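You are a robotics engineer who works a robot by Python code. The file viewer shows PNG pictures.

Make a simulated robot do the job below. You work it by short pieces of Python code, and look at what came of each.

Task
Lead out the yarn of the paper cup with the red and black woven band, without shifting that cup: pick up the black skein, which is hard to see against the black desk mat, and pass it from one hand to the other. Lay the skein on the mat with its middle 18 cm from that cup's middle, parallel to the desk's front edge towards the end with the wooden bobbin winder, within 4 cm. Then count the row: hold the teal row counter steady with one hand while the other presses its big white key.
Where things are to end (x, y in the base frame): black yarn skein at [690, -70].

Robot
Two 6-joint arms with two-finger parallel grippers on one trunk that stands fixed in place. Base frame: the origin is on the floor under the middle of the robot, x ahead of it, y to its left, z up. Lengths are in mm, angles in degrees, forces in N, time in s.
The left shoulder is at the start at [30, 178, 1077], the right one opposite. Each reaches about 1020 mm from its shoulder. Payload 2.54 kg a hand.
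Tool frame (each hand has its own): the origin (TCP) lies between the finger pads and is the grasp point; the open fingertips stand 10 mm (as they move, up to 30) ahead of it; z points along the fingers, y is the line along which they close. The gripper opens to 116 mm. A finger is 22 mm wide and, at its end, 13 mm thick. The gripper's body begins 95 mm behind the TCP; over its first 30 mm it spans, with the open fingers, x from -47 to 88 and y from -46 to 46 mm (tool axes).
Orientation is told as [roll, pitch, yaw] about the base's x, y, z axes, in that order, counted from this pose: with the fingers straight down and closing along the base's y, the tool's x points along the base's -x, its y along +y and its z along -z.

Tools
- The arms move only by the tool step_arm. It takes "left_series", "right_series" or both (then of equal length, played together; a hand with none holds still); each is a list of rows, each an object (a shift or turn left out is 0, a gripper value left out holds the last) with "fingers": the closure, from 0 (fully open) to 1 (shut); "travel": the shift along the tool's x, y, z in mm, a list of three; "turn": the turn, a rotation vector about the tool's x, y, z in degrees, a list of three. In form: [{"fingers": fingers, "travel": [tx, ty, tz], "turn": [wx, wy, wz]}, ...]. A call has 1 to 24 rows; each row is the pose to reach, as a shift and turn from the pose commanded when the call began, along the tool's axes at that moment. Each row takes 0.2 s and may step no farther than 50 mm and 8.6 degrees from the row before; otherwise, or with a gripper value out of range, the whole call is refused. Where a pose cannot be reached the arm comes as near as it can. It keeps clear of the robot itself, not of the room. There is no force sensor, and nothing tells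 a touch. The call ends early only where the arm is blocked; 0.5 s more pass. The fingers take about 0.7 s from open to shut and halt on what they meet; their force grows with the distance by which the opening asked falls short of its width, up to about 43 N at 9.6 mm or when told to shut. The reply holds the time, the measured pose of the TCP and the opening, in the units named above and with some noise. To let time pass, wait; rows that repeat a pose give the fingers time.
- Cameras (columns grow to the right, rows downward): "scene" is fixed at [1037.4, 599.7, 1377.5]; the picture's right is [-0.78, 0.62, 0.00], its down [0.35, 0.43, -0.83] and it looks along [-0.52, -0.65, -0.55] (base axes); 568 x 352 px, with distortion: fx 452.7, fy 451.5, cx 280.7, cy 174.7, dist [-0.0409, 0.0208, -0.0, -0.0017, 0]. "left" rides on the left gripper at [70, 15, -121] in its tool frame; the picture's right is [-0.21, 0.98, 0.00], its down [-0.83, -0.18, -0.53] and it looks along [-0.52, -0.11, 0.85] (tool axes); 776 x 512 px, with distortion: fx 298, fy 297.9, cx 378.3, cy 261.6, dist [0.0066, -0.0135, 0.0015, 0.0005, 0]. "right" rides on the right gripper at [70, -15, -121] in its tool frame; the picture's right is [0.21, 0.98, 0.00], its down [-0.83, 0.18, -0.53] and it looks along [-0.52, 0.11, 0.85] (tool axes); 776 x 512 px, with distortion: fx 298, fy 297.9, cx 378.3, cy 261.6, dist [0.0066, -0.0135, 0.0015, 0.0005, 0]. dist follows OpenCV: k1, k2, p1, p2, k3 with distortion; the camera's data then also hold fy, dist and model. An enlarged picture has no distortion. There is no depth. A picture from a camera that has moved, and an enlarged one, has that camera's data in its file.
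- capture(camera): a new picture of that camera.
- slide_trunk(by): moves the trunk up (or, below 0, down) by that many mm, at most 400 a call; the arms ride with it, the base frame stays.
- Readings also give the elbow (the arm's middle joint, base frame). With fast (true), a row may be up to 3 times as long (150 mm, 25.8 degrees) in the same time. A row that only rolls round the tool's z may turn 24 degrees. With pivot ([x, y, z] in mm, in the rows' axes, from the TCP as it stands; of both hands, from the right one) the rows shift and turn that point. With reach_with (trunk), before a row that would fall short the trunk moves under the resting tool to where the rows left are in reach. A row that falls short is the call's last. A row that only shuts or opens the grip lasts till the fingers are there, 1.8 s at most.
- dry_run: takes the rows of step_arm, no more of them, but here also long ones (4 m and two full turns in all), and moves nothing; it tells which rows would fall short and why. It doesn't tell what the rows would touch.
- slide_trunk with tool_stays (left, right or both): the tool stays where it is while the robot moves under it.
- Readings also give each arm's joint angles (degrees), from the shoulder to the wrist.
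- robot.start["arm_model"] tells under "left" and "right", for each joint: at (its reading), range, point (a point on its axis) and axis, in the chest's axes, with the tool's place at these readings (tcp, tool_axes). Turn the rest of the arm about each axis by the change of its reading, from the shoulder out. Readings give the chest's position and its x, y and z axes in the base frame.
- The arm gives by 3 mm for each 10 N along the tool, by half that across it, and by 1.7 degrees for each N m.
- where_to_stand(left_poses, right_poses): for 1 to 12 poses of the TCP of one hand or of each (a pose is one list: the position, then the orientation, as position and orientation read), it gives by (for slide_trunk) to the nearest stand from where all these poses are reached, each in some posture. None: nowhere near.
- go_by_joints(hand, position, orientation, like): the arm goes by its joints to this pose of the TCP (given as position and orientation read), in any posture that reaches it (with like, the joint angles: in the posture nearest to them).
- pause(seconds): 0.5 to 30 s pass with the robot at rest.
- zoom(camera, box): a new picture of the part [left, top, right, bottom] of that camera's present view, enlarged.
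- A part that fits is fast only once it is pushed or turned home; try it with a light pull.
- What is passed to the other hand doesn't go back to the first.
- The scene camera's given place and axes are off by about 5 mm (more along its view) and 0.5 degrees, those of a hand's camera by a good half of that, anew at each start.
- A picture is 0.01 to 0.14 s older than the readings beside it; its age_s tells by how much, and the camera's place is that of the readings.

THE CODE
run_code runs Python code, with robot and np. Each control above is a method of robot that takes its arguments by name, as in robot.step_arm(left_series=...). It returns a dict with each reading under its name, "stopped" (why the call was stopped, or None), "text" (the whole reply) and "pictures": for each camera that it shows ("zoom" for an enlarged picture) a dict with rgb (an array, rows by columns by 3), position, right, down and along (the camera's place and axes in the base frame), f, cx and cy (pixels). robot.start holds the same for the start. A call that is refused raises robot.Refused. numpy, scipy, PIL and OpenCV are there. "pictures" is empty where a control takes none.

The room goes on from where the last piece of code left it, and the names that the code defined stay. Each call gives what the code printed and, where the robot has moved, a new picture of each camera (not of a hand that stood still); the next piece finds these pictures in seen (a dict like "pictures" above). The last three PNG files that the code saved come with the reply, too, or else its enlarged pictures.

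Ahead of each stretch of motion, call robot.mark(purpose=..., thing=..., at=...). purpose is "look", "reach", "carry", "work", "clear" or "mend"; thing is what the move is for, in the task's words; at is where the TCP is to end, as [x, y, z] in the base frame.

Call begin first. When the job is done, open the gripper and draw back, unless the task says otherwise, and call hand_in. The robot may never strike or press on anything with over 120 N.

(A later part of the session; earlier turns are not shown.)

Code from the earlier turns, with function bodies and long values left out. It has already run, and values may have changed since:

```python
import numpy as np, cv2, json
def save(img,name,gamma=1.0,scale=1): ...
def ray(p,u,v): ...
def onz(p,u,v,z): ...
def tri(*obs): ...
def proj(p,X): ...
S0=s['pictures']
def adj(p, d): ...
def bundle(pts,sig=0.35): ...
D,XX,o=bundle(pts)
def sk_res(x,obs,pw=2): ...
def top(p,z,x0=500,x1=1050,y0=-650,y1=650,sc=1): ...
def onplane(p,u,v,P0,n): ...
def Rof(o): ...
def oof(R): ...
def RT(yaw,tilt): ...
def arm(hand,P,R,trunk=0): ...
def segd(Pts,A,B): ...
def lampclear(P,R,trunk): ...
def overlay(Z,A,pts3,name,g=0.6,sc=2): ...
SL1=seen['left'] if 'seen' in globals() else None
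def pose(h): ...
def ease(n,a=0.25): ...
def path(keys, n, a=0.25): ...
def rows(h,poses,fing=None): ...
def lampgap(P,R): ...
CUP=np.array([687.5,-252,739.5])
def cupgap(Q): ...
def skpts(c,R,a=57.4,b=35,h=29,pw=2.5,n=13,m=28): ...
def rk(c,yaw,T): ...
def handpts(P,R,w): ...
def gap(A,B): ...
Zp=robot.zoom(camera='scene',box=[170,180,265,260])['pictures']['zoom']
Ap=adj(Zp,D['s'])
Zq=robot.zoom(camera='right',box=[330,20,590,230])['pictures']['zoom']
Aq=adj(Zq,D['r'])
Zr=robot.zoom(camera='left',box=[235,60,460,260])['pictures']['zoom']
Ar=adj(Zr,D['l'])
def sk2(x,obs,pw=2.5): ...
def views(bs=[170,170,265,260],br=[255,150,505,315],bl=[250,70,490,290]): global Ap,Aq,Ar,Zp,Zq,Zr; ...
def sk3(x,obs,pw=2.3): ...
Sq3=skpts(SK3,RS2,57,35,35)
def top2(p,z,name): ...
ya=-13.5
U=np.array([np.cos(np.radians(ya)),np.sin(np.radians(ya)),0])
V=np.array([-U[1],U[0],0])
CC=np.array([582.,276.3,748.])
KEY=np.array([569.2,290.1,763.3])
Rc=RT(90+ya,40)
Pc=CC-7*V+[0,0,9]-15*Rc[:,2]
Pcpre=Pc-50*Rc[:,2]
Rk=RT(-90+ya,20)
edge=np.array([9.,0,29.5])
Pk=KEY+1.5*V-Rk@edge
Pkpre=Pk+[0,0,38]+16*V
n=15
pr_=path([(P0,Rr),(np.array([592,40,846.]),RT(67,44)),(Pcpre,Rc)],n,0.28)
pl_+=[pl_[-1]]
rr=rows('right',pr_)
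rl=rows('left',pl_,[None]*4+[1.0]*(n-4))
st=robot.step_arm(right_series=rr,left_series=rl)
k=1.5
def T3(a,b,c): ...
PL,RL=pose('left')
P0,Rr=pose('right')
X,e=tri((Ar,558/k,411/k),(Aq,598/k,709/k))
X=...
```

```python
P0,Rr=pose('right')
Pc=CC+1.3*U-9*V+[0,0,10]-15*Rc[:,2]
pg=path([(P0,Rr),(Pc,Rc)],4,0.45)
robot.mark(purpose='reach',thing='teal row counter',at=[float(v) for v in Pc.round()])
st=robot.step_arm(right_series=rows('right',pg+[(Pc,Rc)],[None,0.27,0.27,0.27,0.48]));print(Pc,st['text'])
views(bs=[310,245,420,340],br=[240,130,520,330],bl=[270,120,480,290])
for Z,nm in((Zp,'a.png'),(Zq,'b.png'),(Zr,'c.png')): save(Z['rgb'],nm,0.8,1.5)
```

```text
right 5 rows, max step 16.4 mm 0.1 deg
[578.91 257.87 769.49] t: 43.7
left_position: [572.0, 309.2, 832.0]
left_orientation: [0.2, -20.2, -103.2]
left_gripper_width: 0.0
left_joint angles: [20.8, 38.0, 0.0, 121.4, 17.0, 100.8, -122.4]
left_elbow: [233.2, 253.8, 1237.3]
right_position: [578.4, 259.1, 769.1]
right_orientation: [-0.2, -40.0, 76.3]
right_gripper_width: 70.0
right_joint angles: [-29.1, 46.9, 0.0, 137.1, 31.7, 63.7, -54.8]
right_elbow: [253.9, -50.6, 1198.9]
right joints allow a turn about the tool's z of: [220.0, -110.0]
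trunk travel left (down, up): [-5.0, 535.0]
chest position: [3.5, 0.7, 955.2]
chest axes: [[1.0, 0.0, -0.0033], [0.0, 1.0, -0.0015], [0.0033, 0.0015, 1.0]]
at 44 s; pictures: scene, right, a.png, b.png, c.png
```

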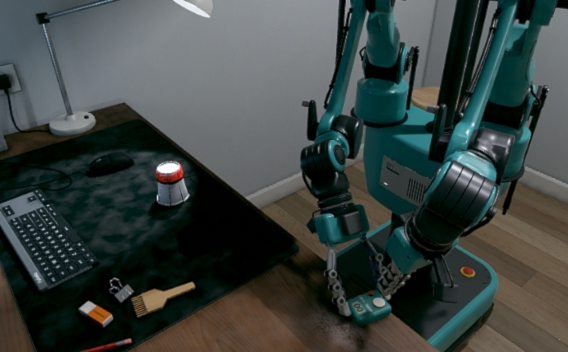

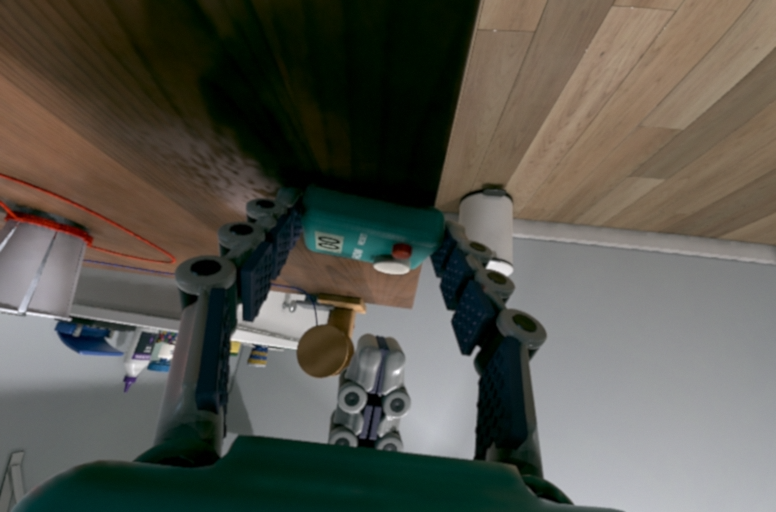

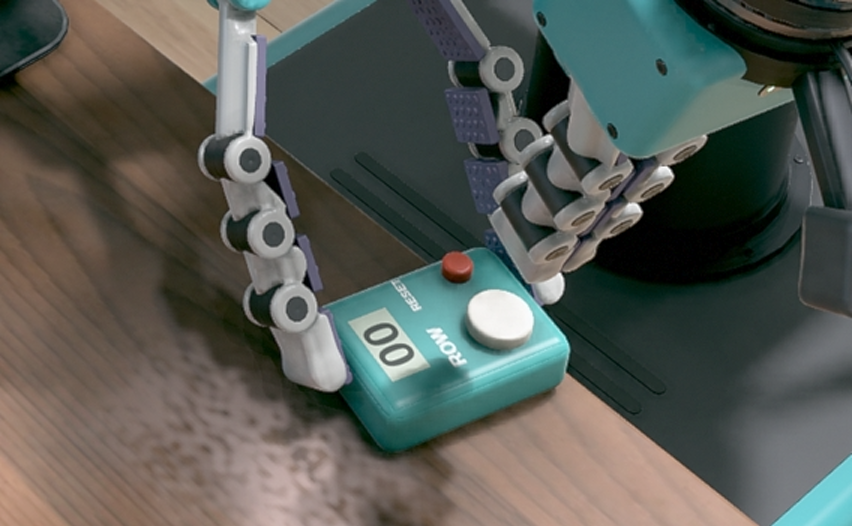

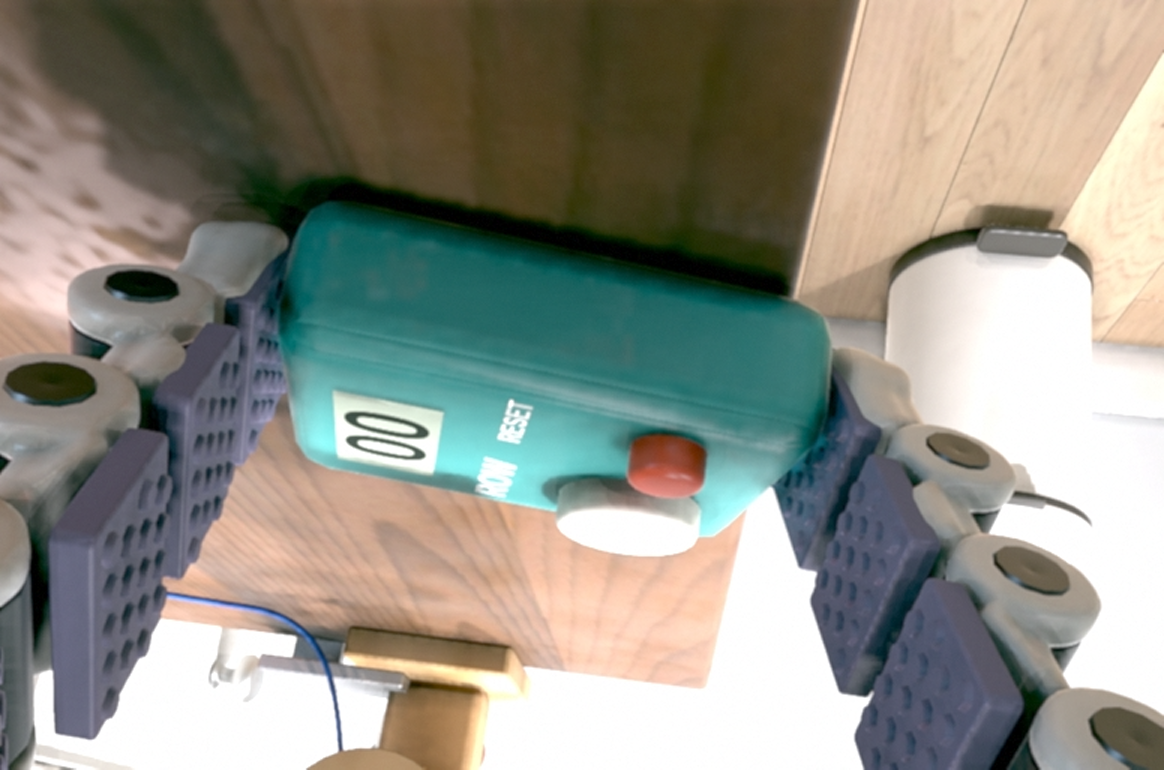

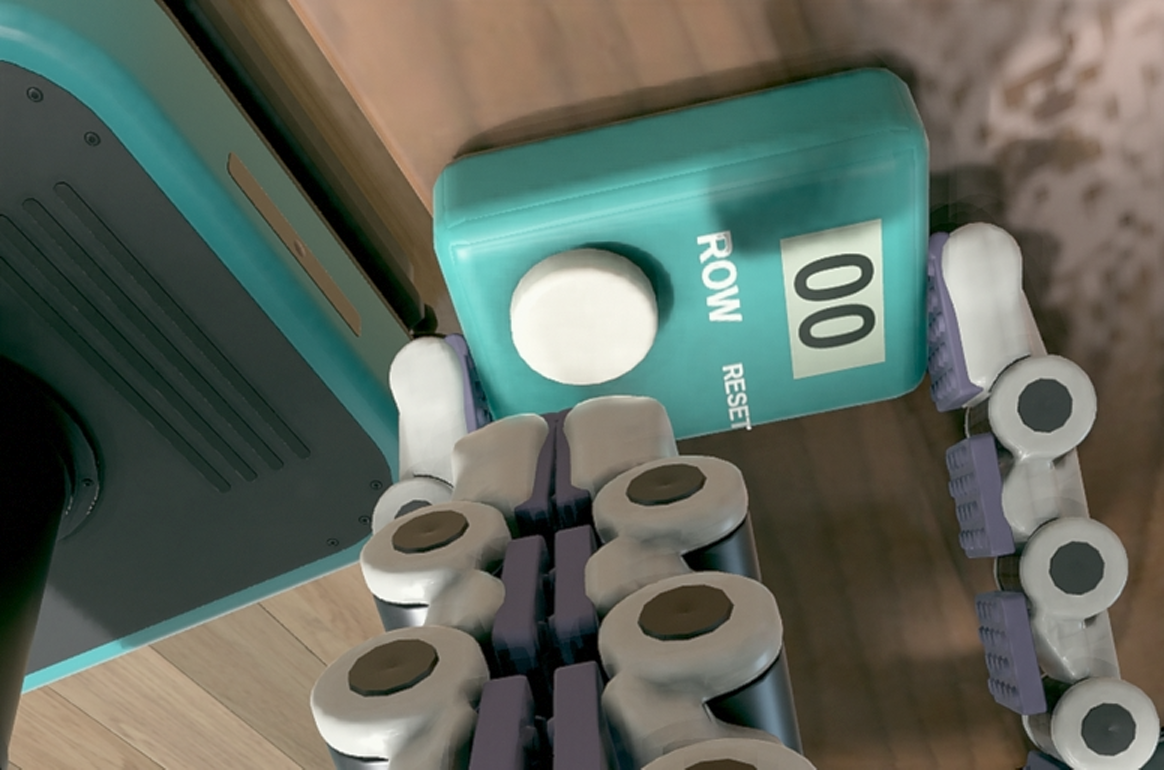

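```python
PL,RL=pose('left')
K2=onz(Ar,584/k,317/k,763.4);print('key',K2)
edge=np.array([8.5,0.3,28.0])
Pk=K2+3*V+0.7*U-Rk@edge
pk=path([(PL,RL),(Pk+[0,0,18]+3*V,Rk),(Pk+[0,0,6],Rk)],4,0.3)+[(Pk+[0,0,1.5],Rk),(Pk+[0,0,-2.5],Rk),(Pk+[0,0,-5.5],Rk)]
robot.mark(purpose='work',thing='big white key of the teal row counter',at=[float(v) for v in pk[-1][0].round()])
st=robot.step_arm(left_series=rows('left',pk));print(pk[-1][0],st['text'])
views(bs=[310,245,420,340],br=[240,130,520,330],bl=[290,140,520,310])
for Z,nm in((Zp,'a.png'),(Zq,'b.png'),(Zr,'c.png')): save(Z['rgb'],nm,0.8,1.5)
```

```text
key [570.4 291.  763.4]
left 7 rows, max step 11.6 mm 0.2 deg
[571.86 295.37 787.12] t: 45.5
left_position: [572.6, 294.6, 794.0]
left_orientation: [-0.2, -20.1, -103.6]
left_gripper_width: 0.0
left_joint angles: [19.4, 41.2, 0.0, 126.9, 16.8, 100.8, -121.4]
left_elbow: [248.8, 253.8, 1222.1]
right_position: [578.5, 258.8, 769.0]
right_orientation: [-0.3, -40.0, 76.3]
right_gripper_width: 70.0
right_joint angles: [-29.1, 47.0, 0.0, 137.1, 31.5, 63.7, -54.8]
right_elbow: [253.3, -48.5, 1198.3]
left joints allow a turn about the tool's z of: [50.0, -290.0]
trunk travel left (down, up): [-5.0, 535.0]
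chest position: [2.7, 0.3, 955.6]
chest axes: [[1.0, 0.0, -0.0023], [0.0, 1.0, -0.0009], [0.0023, 0.0009, 1.0]]
at 46 s; pictures: scene, left, a.png, b.png, c.png
```

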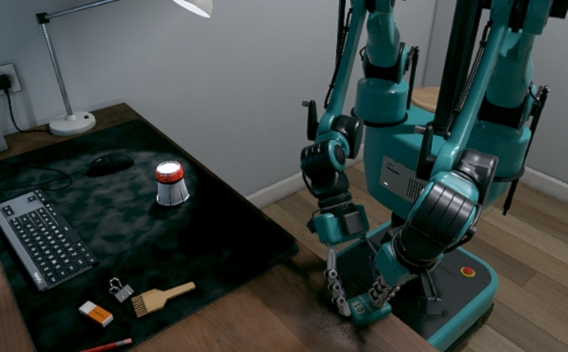

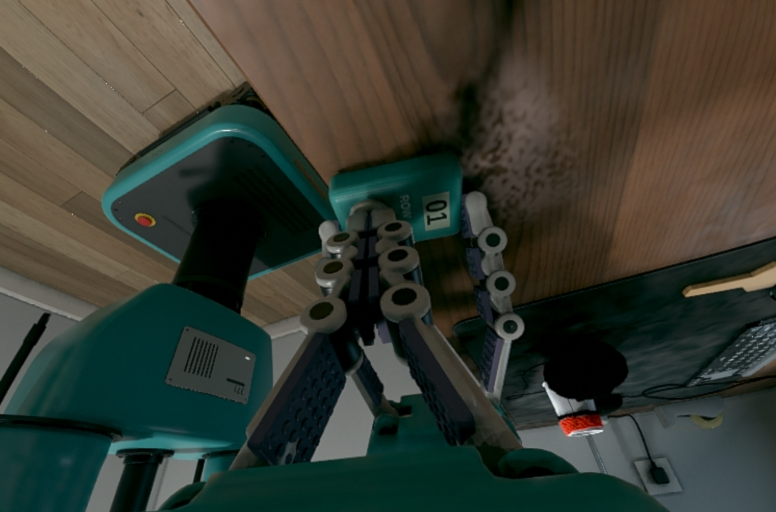

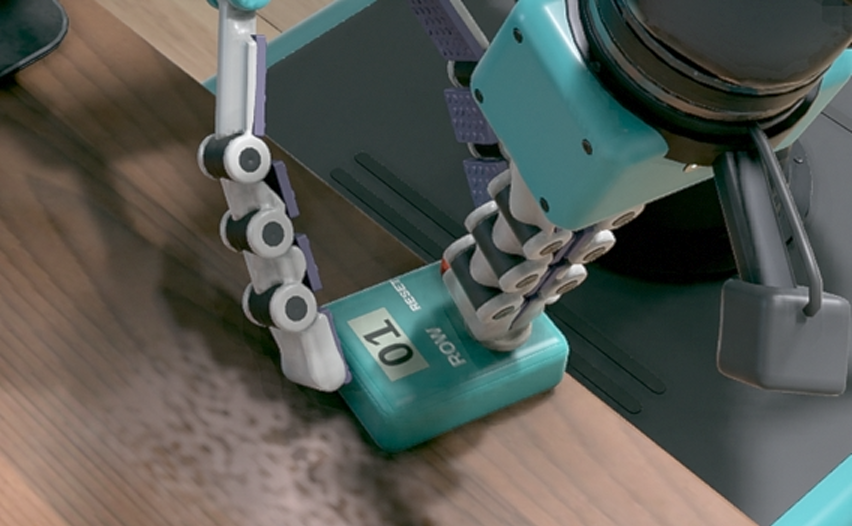

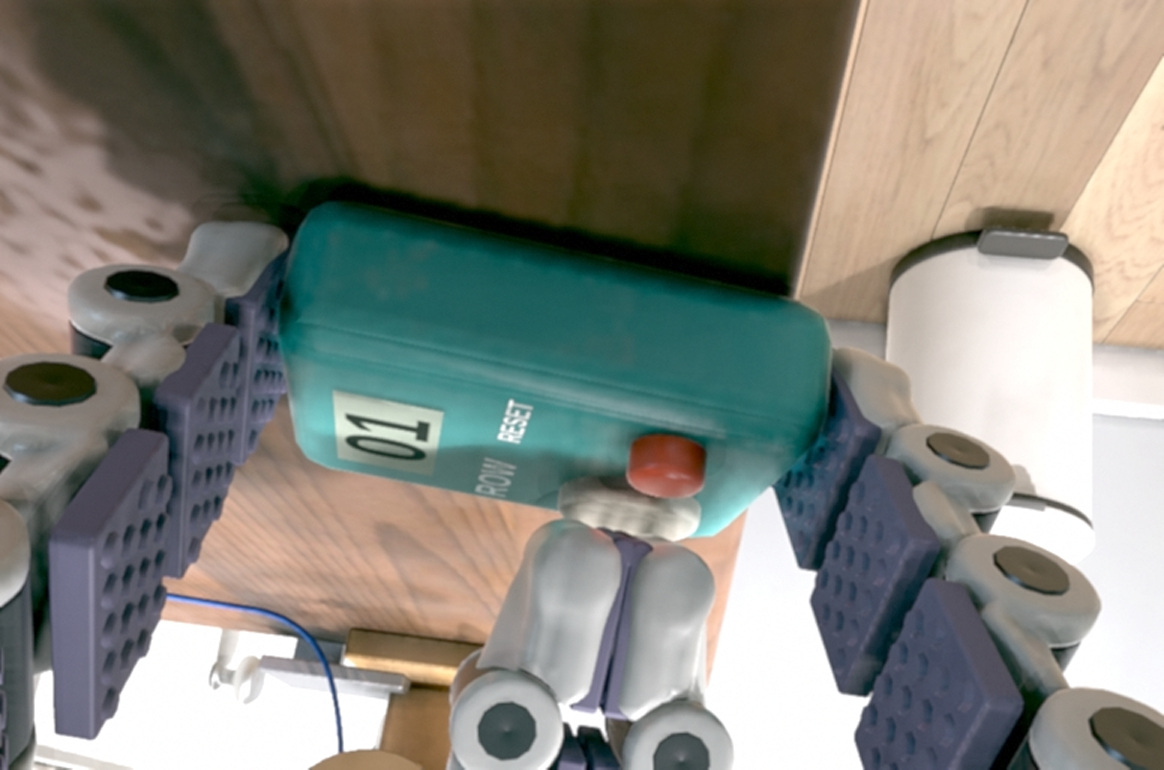

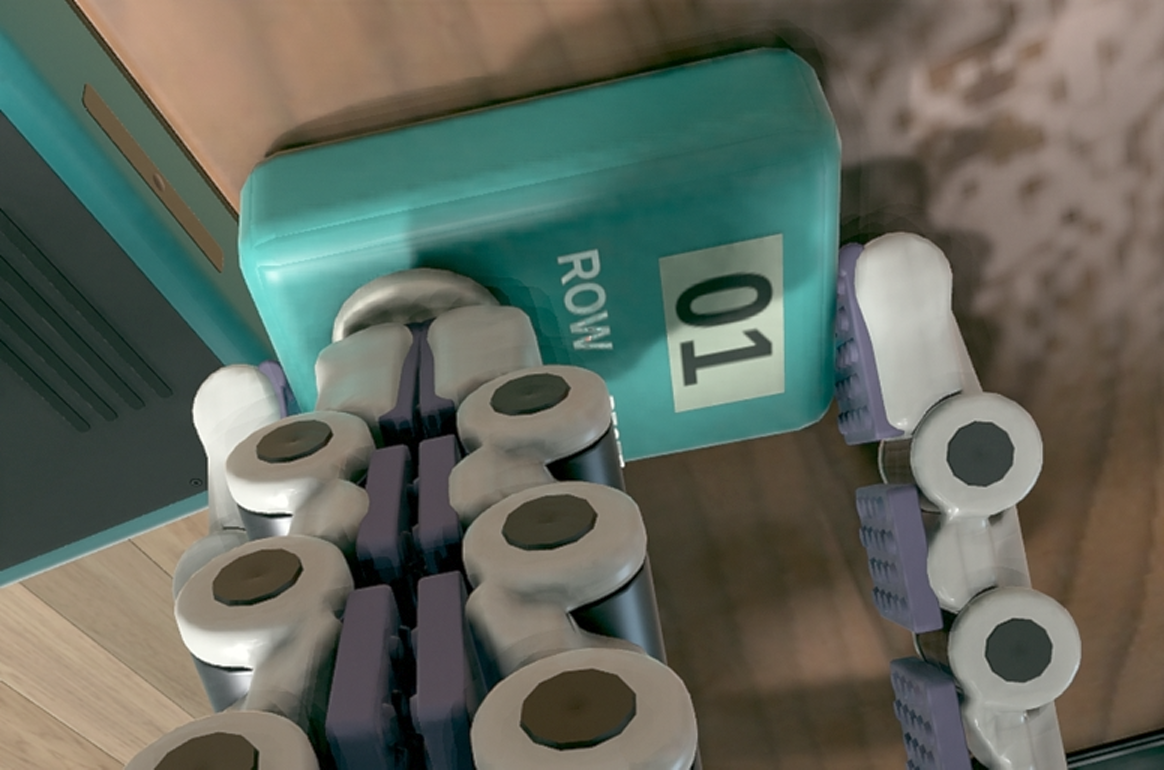

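```python
PL,RL=pose('left');P0,Rr=pose('right')
PLe=PL+[0,0,105]+25*V;Pre=P0-95*Rr[:,2]+[0,0,15]
pl_=path([(PL,RL),(PL+[0,0,40]+4*V,RL),(PLe,RL)],6,0.3);pl_+=[pl_[-1]]*5
pr_=[(P0,Rr)]*5+path([(P0,Rr),(P0-42*Rr[:,2]+[0,0,4],Rr),(Pre,Rr)],6,0.35)
print([round(gap(handpts(P,R,116),handpts(Pl,Rl,116))) for (P,R),(Pl,Rl) in zip(pr_,pl_)],gap(handpts(Pre,Rr,116),Sq3))
robot.mark(purpose='clear',thing='teal row counter',at=[float(v) for v in Pre.round()])
st=robot.step_arm(left_series=rows('left',pl_,[None]*4+[0.0]*7),right_series=rows('right',pr_,[None]*3+[0.15]*4+[0.0]*4));print(st['text'])
Zp=robot.zoom(camera='scene',box=[120,140,280,260])['pictures']['zoom'];Ap=adj(Zp,D['s'])
overlay(Zp,Ap,[np.array([690,-70,771.]),CUP+[0,0,83]],'a.png',0.42,2)
Zr=robot.zoom(camera='left',box=[300,100,640,400])['pictures']['zoom'];save(Zr['rgb'],'b.png',0.55,1.5)
Zc3=robot.capture(camera='scene')['pictures']['scene']
a=cv2.cvtColor(S0['scene']['rgb'],cv2.COLOR_RGB2GRAY);b=cv2.cvtColor(Zc3['rgb'],cv2.COLOR_RGB2GRAY)
save(np.dstack([a,b,b]),'c.png',0.6,2)
```

```text
[22, 37, 55, 58, 67, 76, 87, 98, 96, 95, 96] 179.15266709466204
left 11 rows, max step 23.1 mm 0.0 deg
right 11 rows, max step 23.9 mm 0 deg
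t: 48.2
left_position: [578.9, 318.2, 892.7]
left_orientation: [-0.1, -20.1, -103.6]
left_gripper_width: 115.4
left_joint angles: [21.3, 35.1, 0.0, 111.7, 16.5, 101.2, -123.3]
left_elbow: [217.5, 252.8, 1241.0]
right_position: [564.8, 198.9, 856.5]
right_orientation: [-0.1, -40.0, 76.2]
right_gripper_width: 115.6
right_joint angles: [-24.3, 32.4, 0.0, 129.7, 33.4, 66.4, -59.1]
right_elbow: [203.0, -100.9, 1254.5]
left joints allow a turn about the tool's z of: [50.0, -290.0]
right joints allow a turn about the tool's z of: [230.0, -110.0]
trunk travel left (down, up): [-5.0, 535.0]
chest position: [3.3, 1.7, 954.6]
chest axes: [[1.0, 0.0, -0.0032], [0.0, 1.0, -0.0013], [0.0032, 0.0013, 1.0]]
at 48 s; pictures: scene, right, left, a.png, b.png, c.png
```

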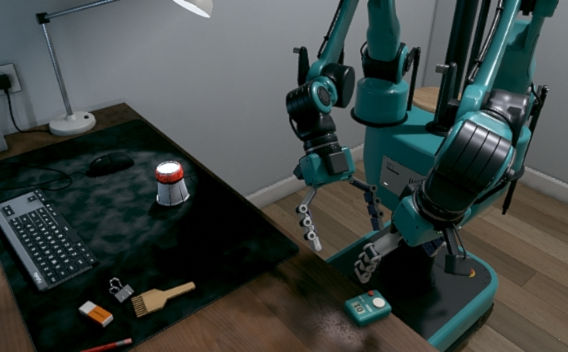

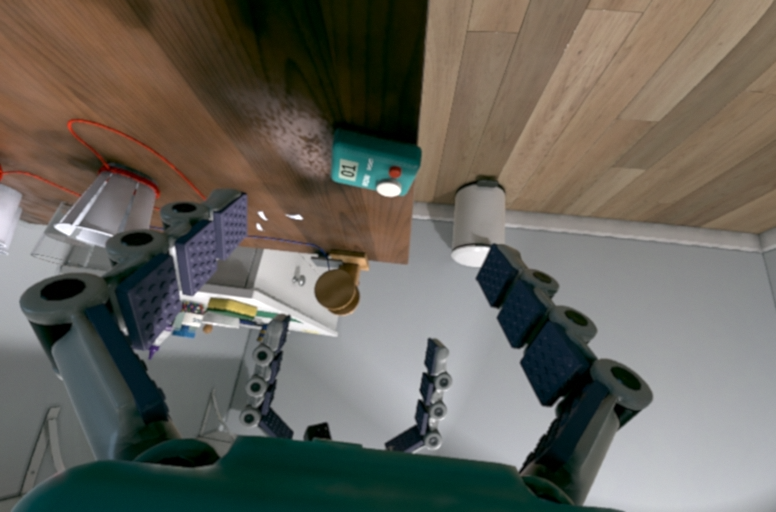

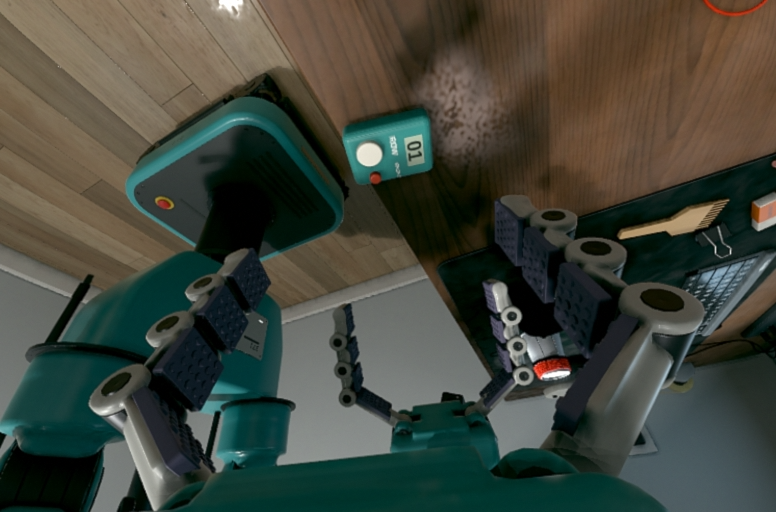

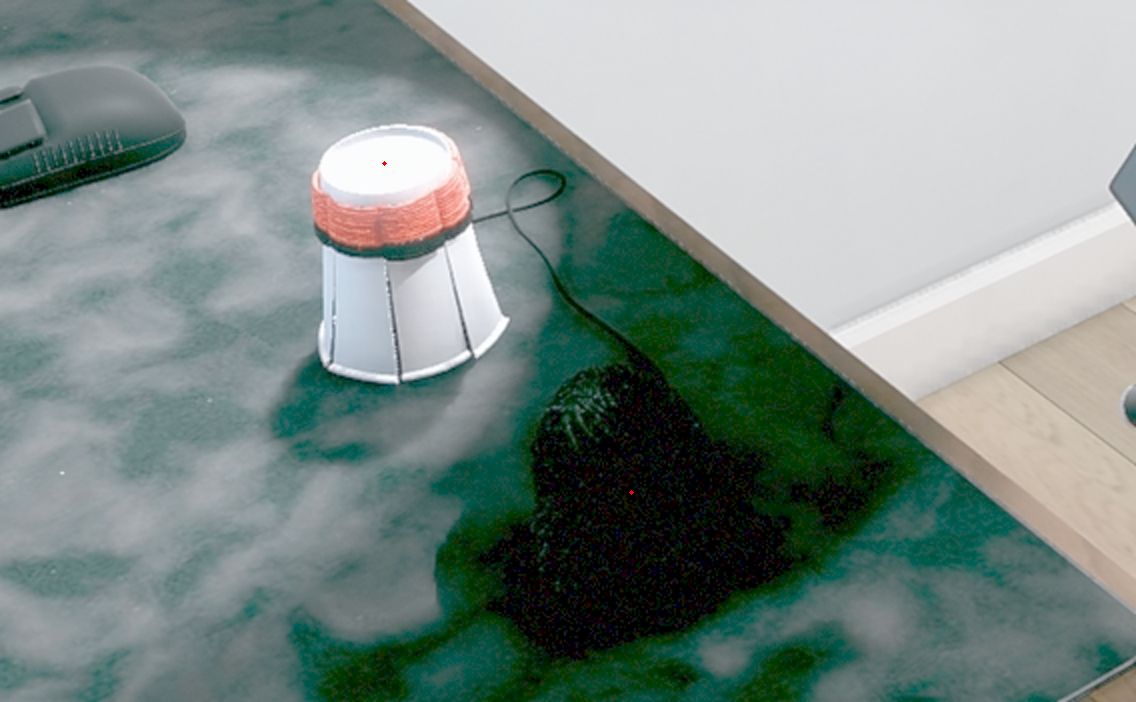

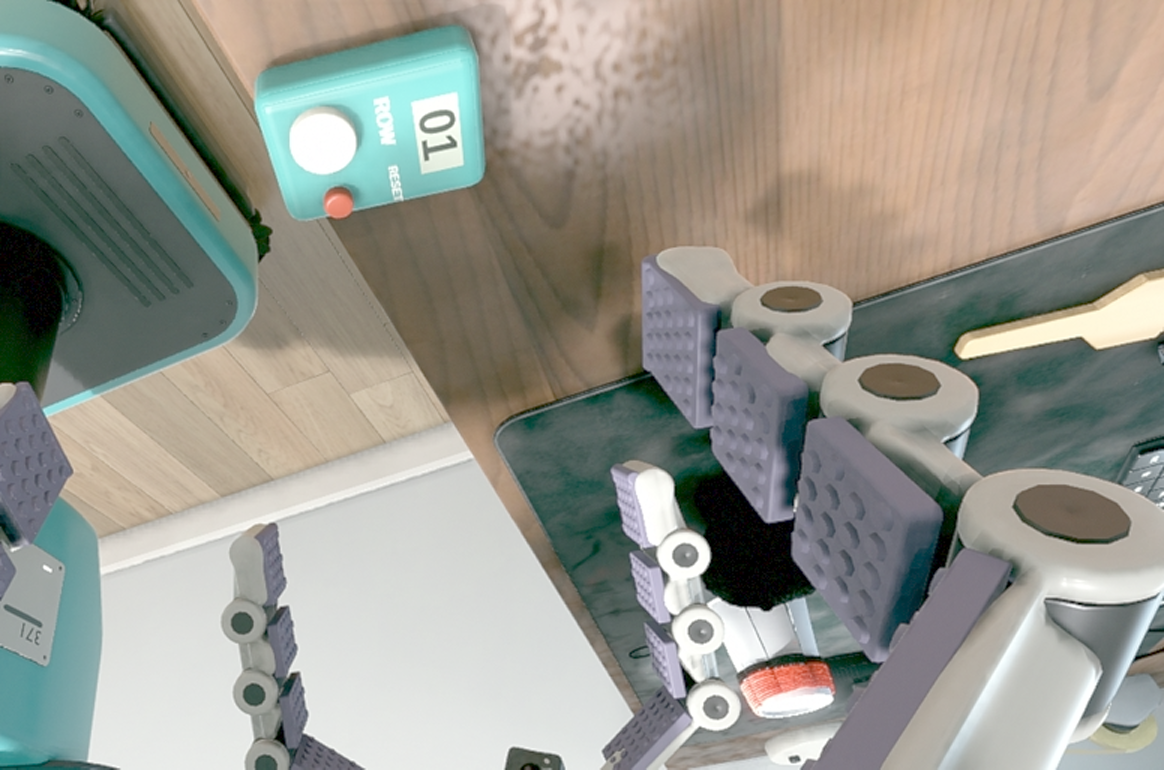

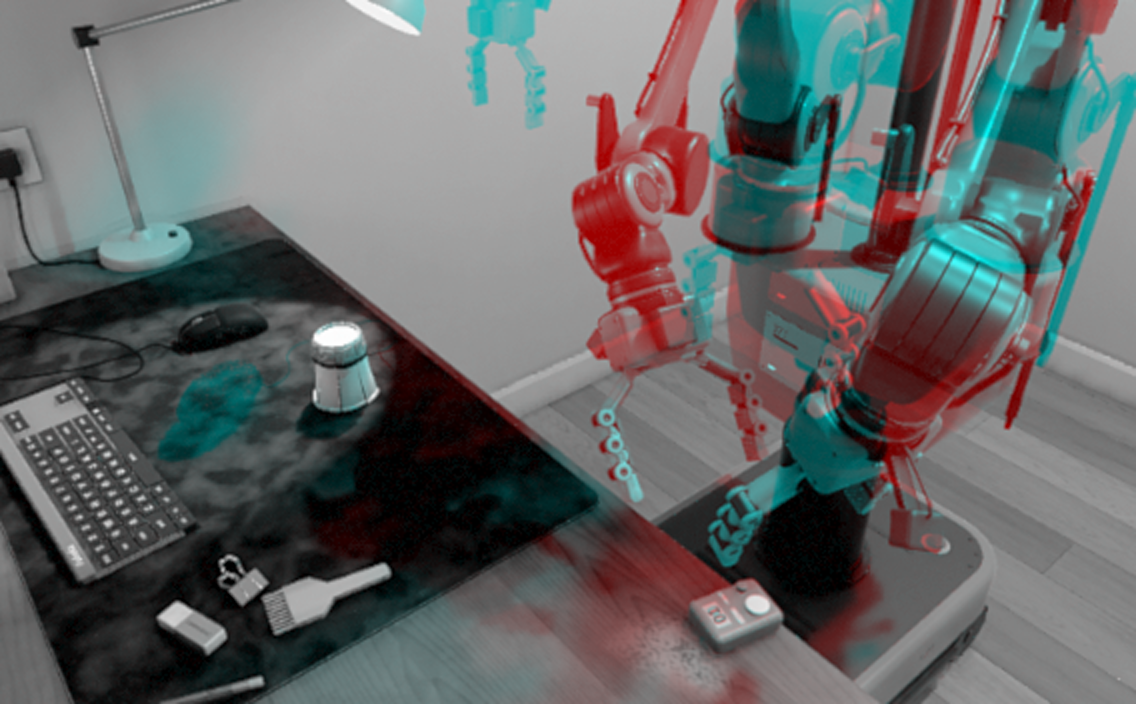

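Request:
hand_in()

```text
Handed in.
```

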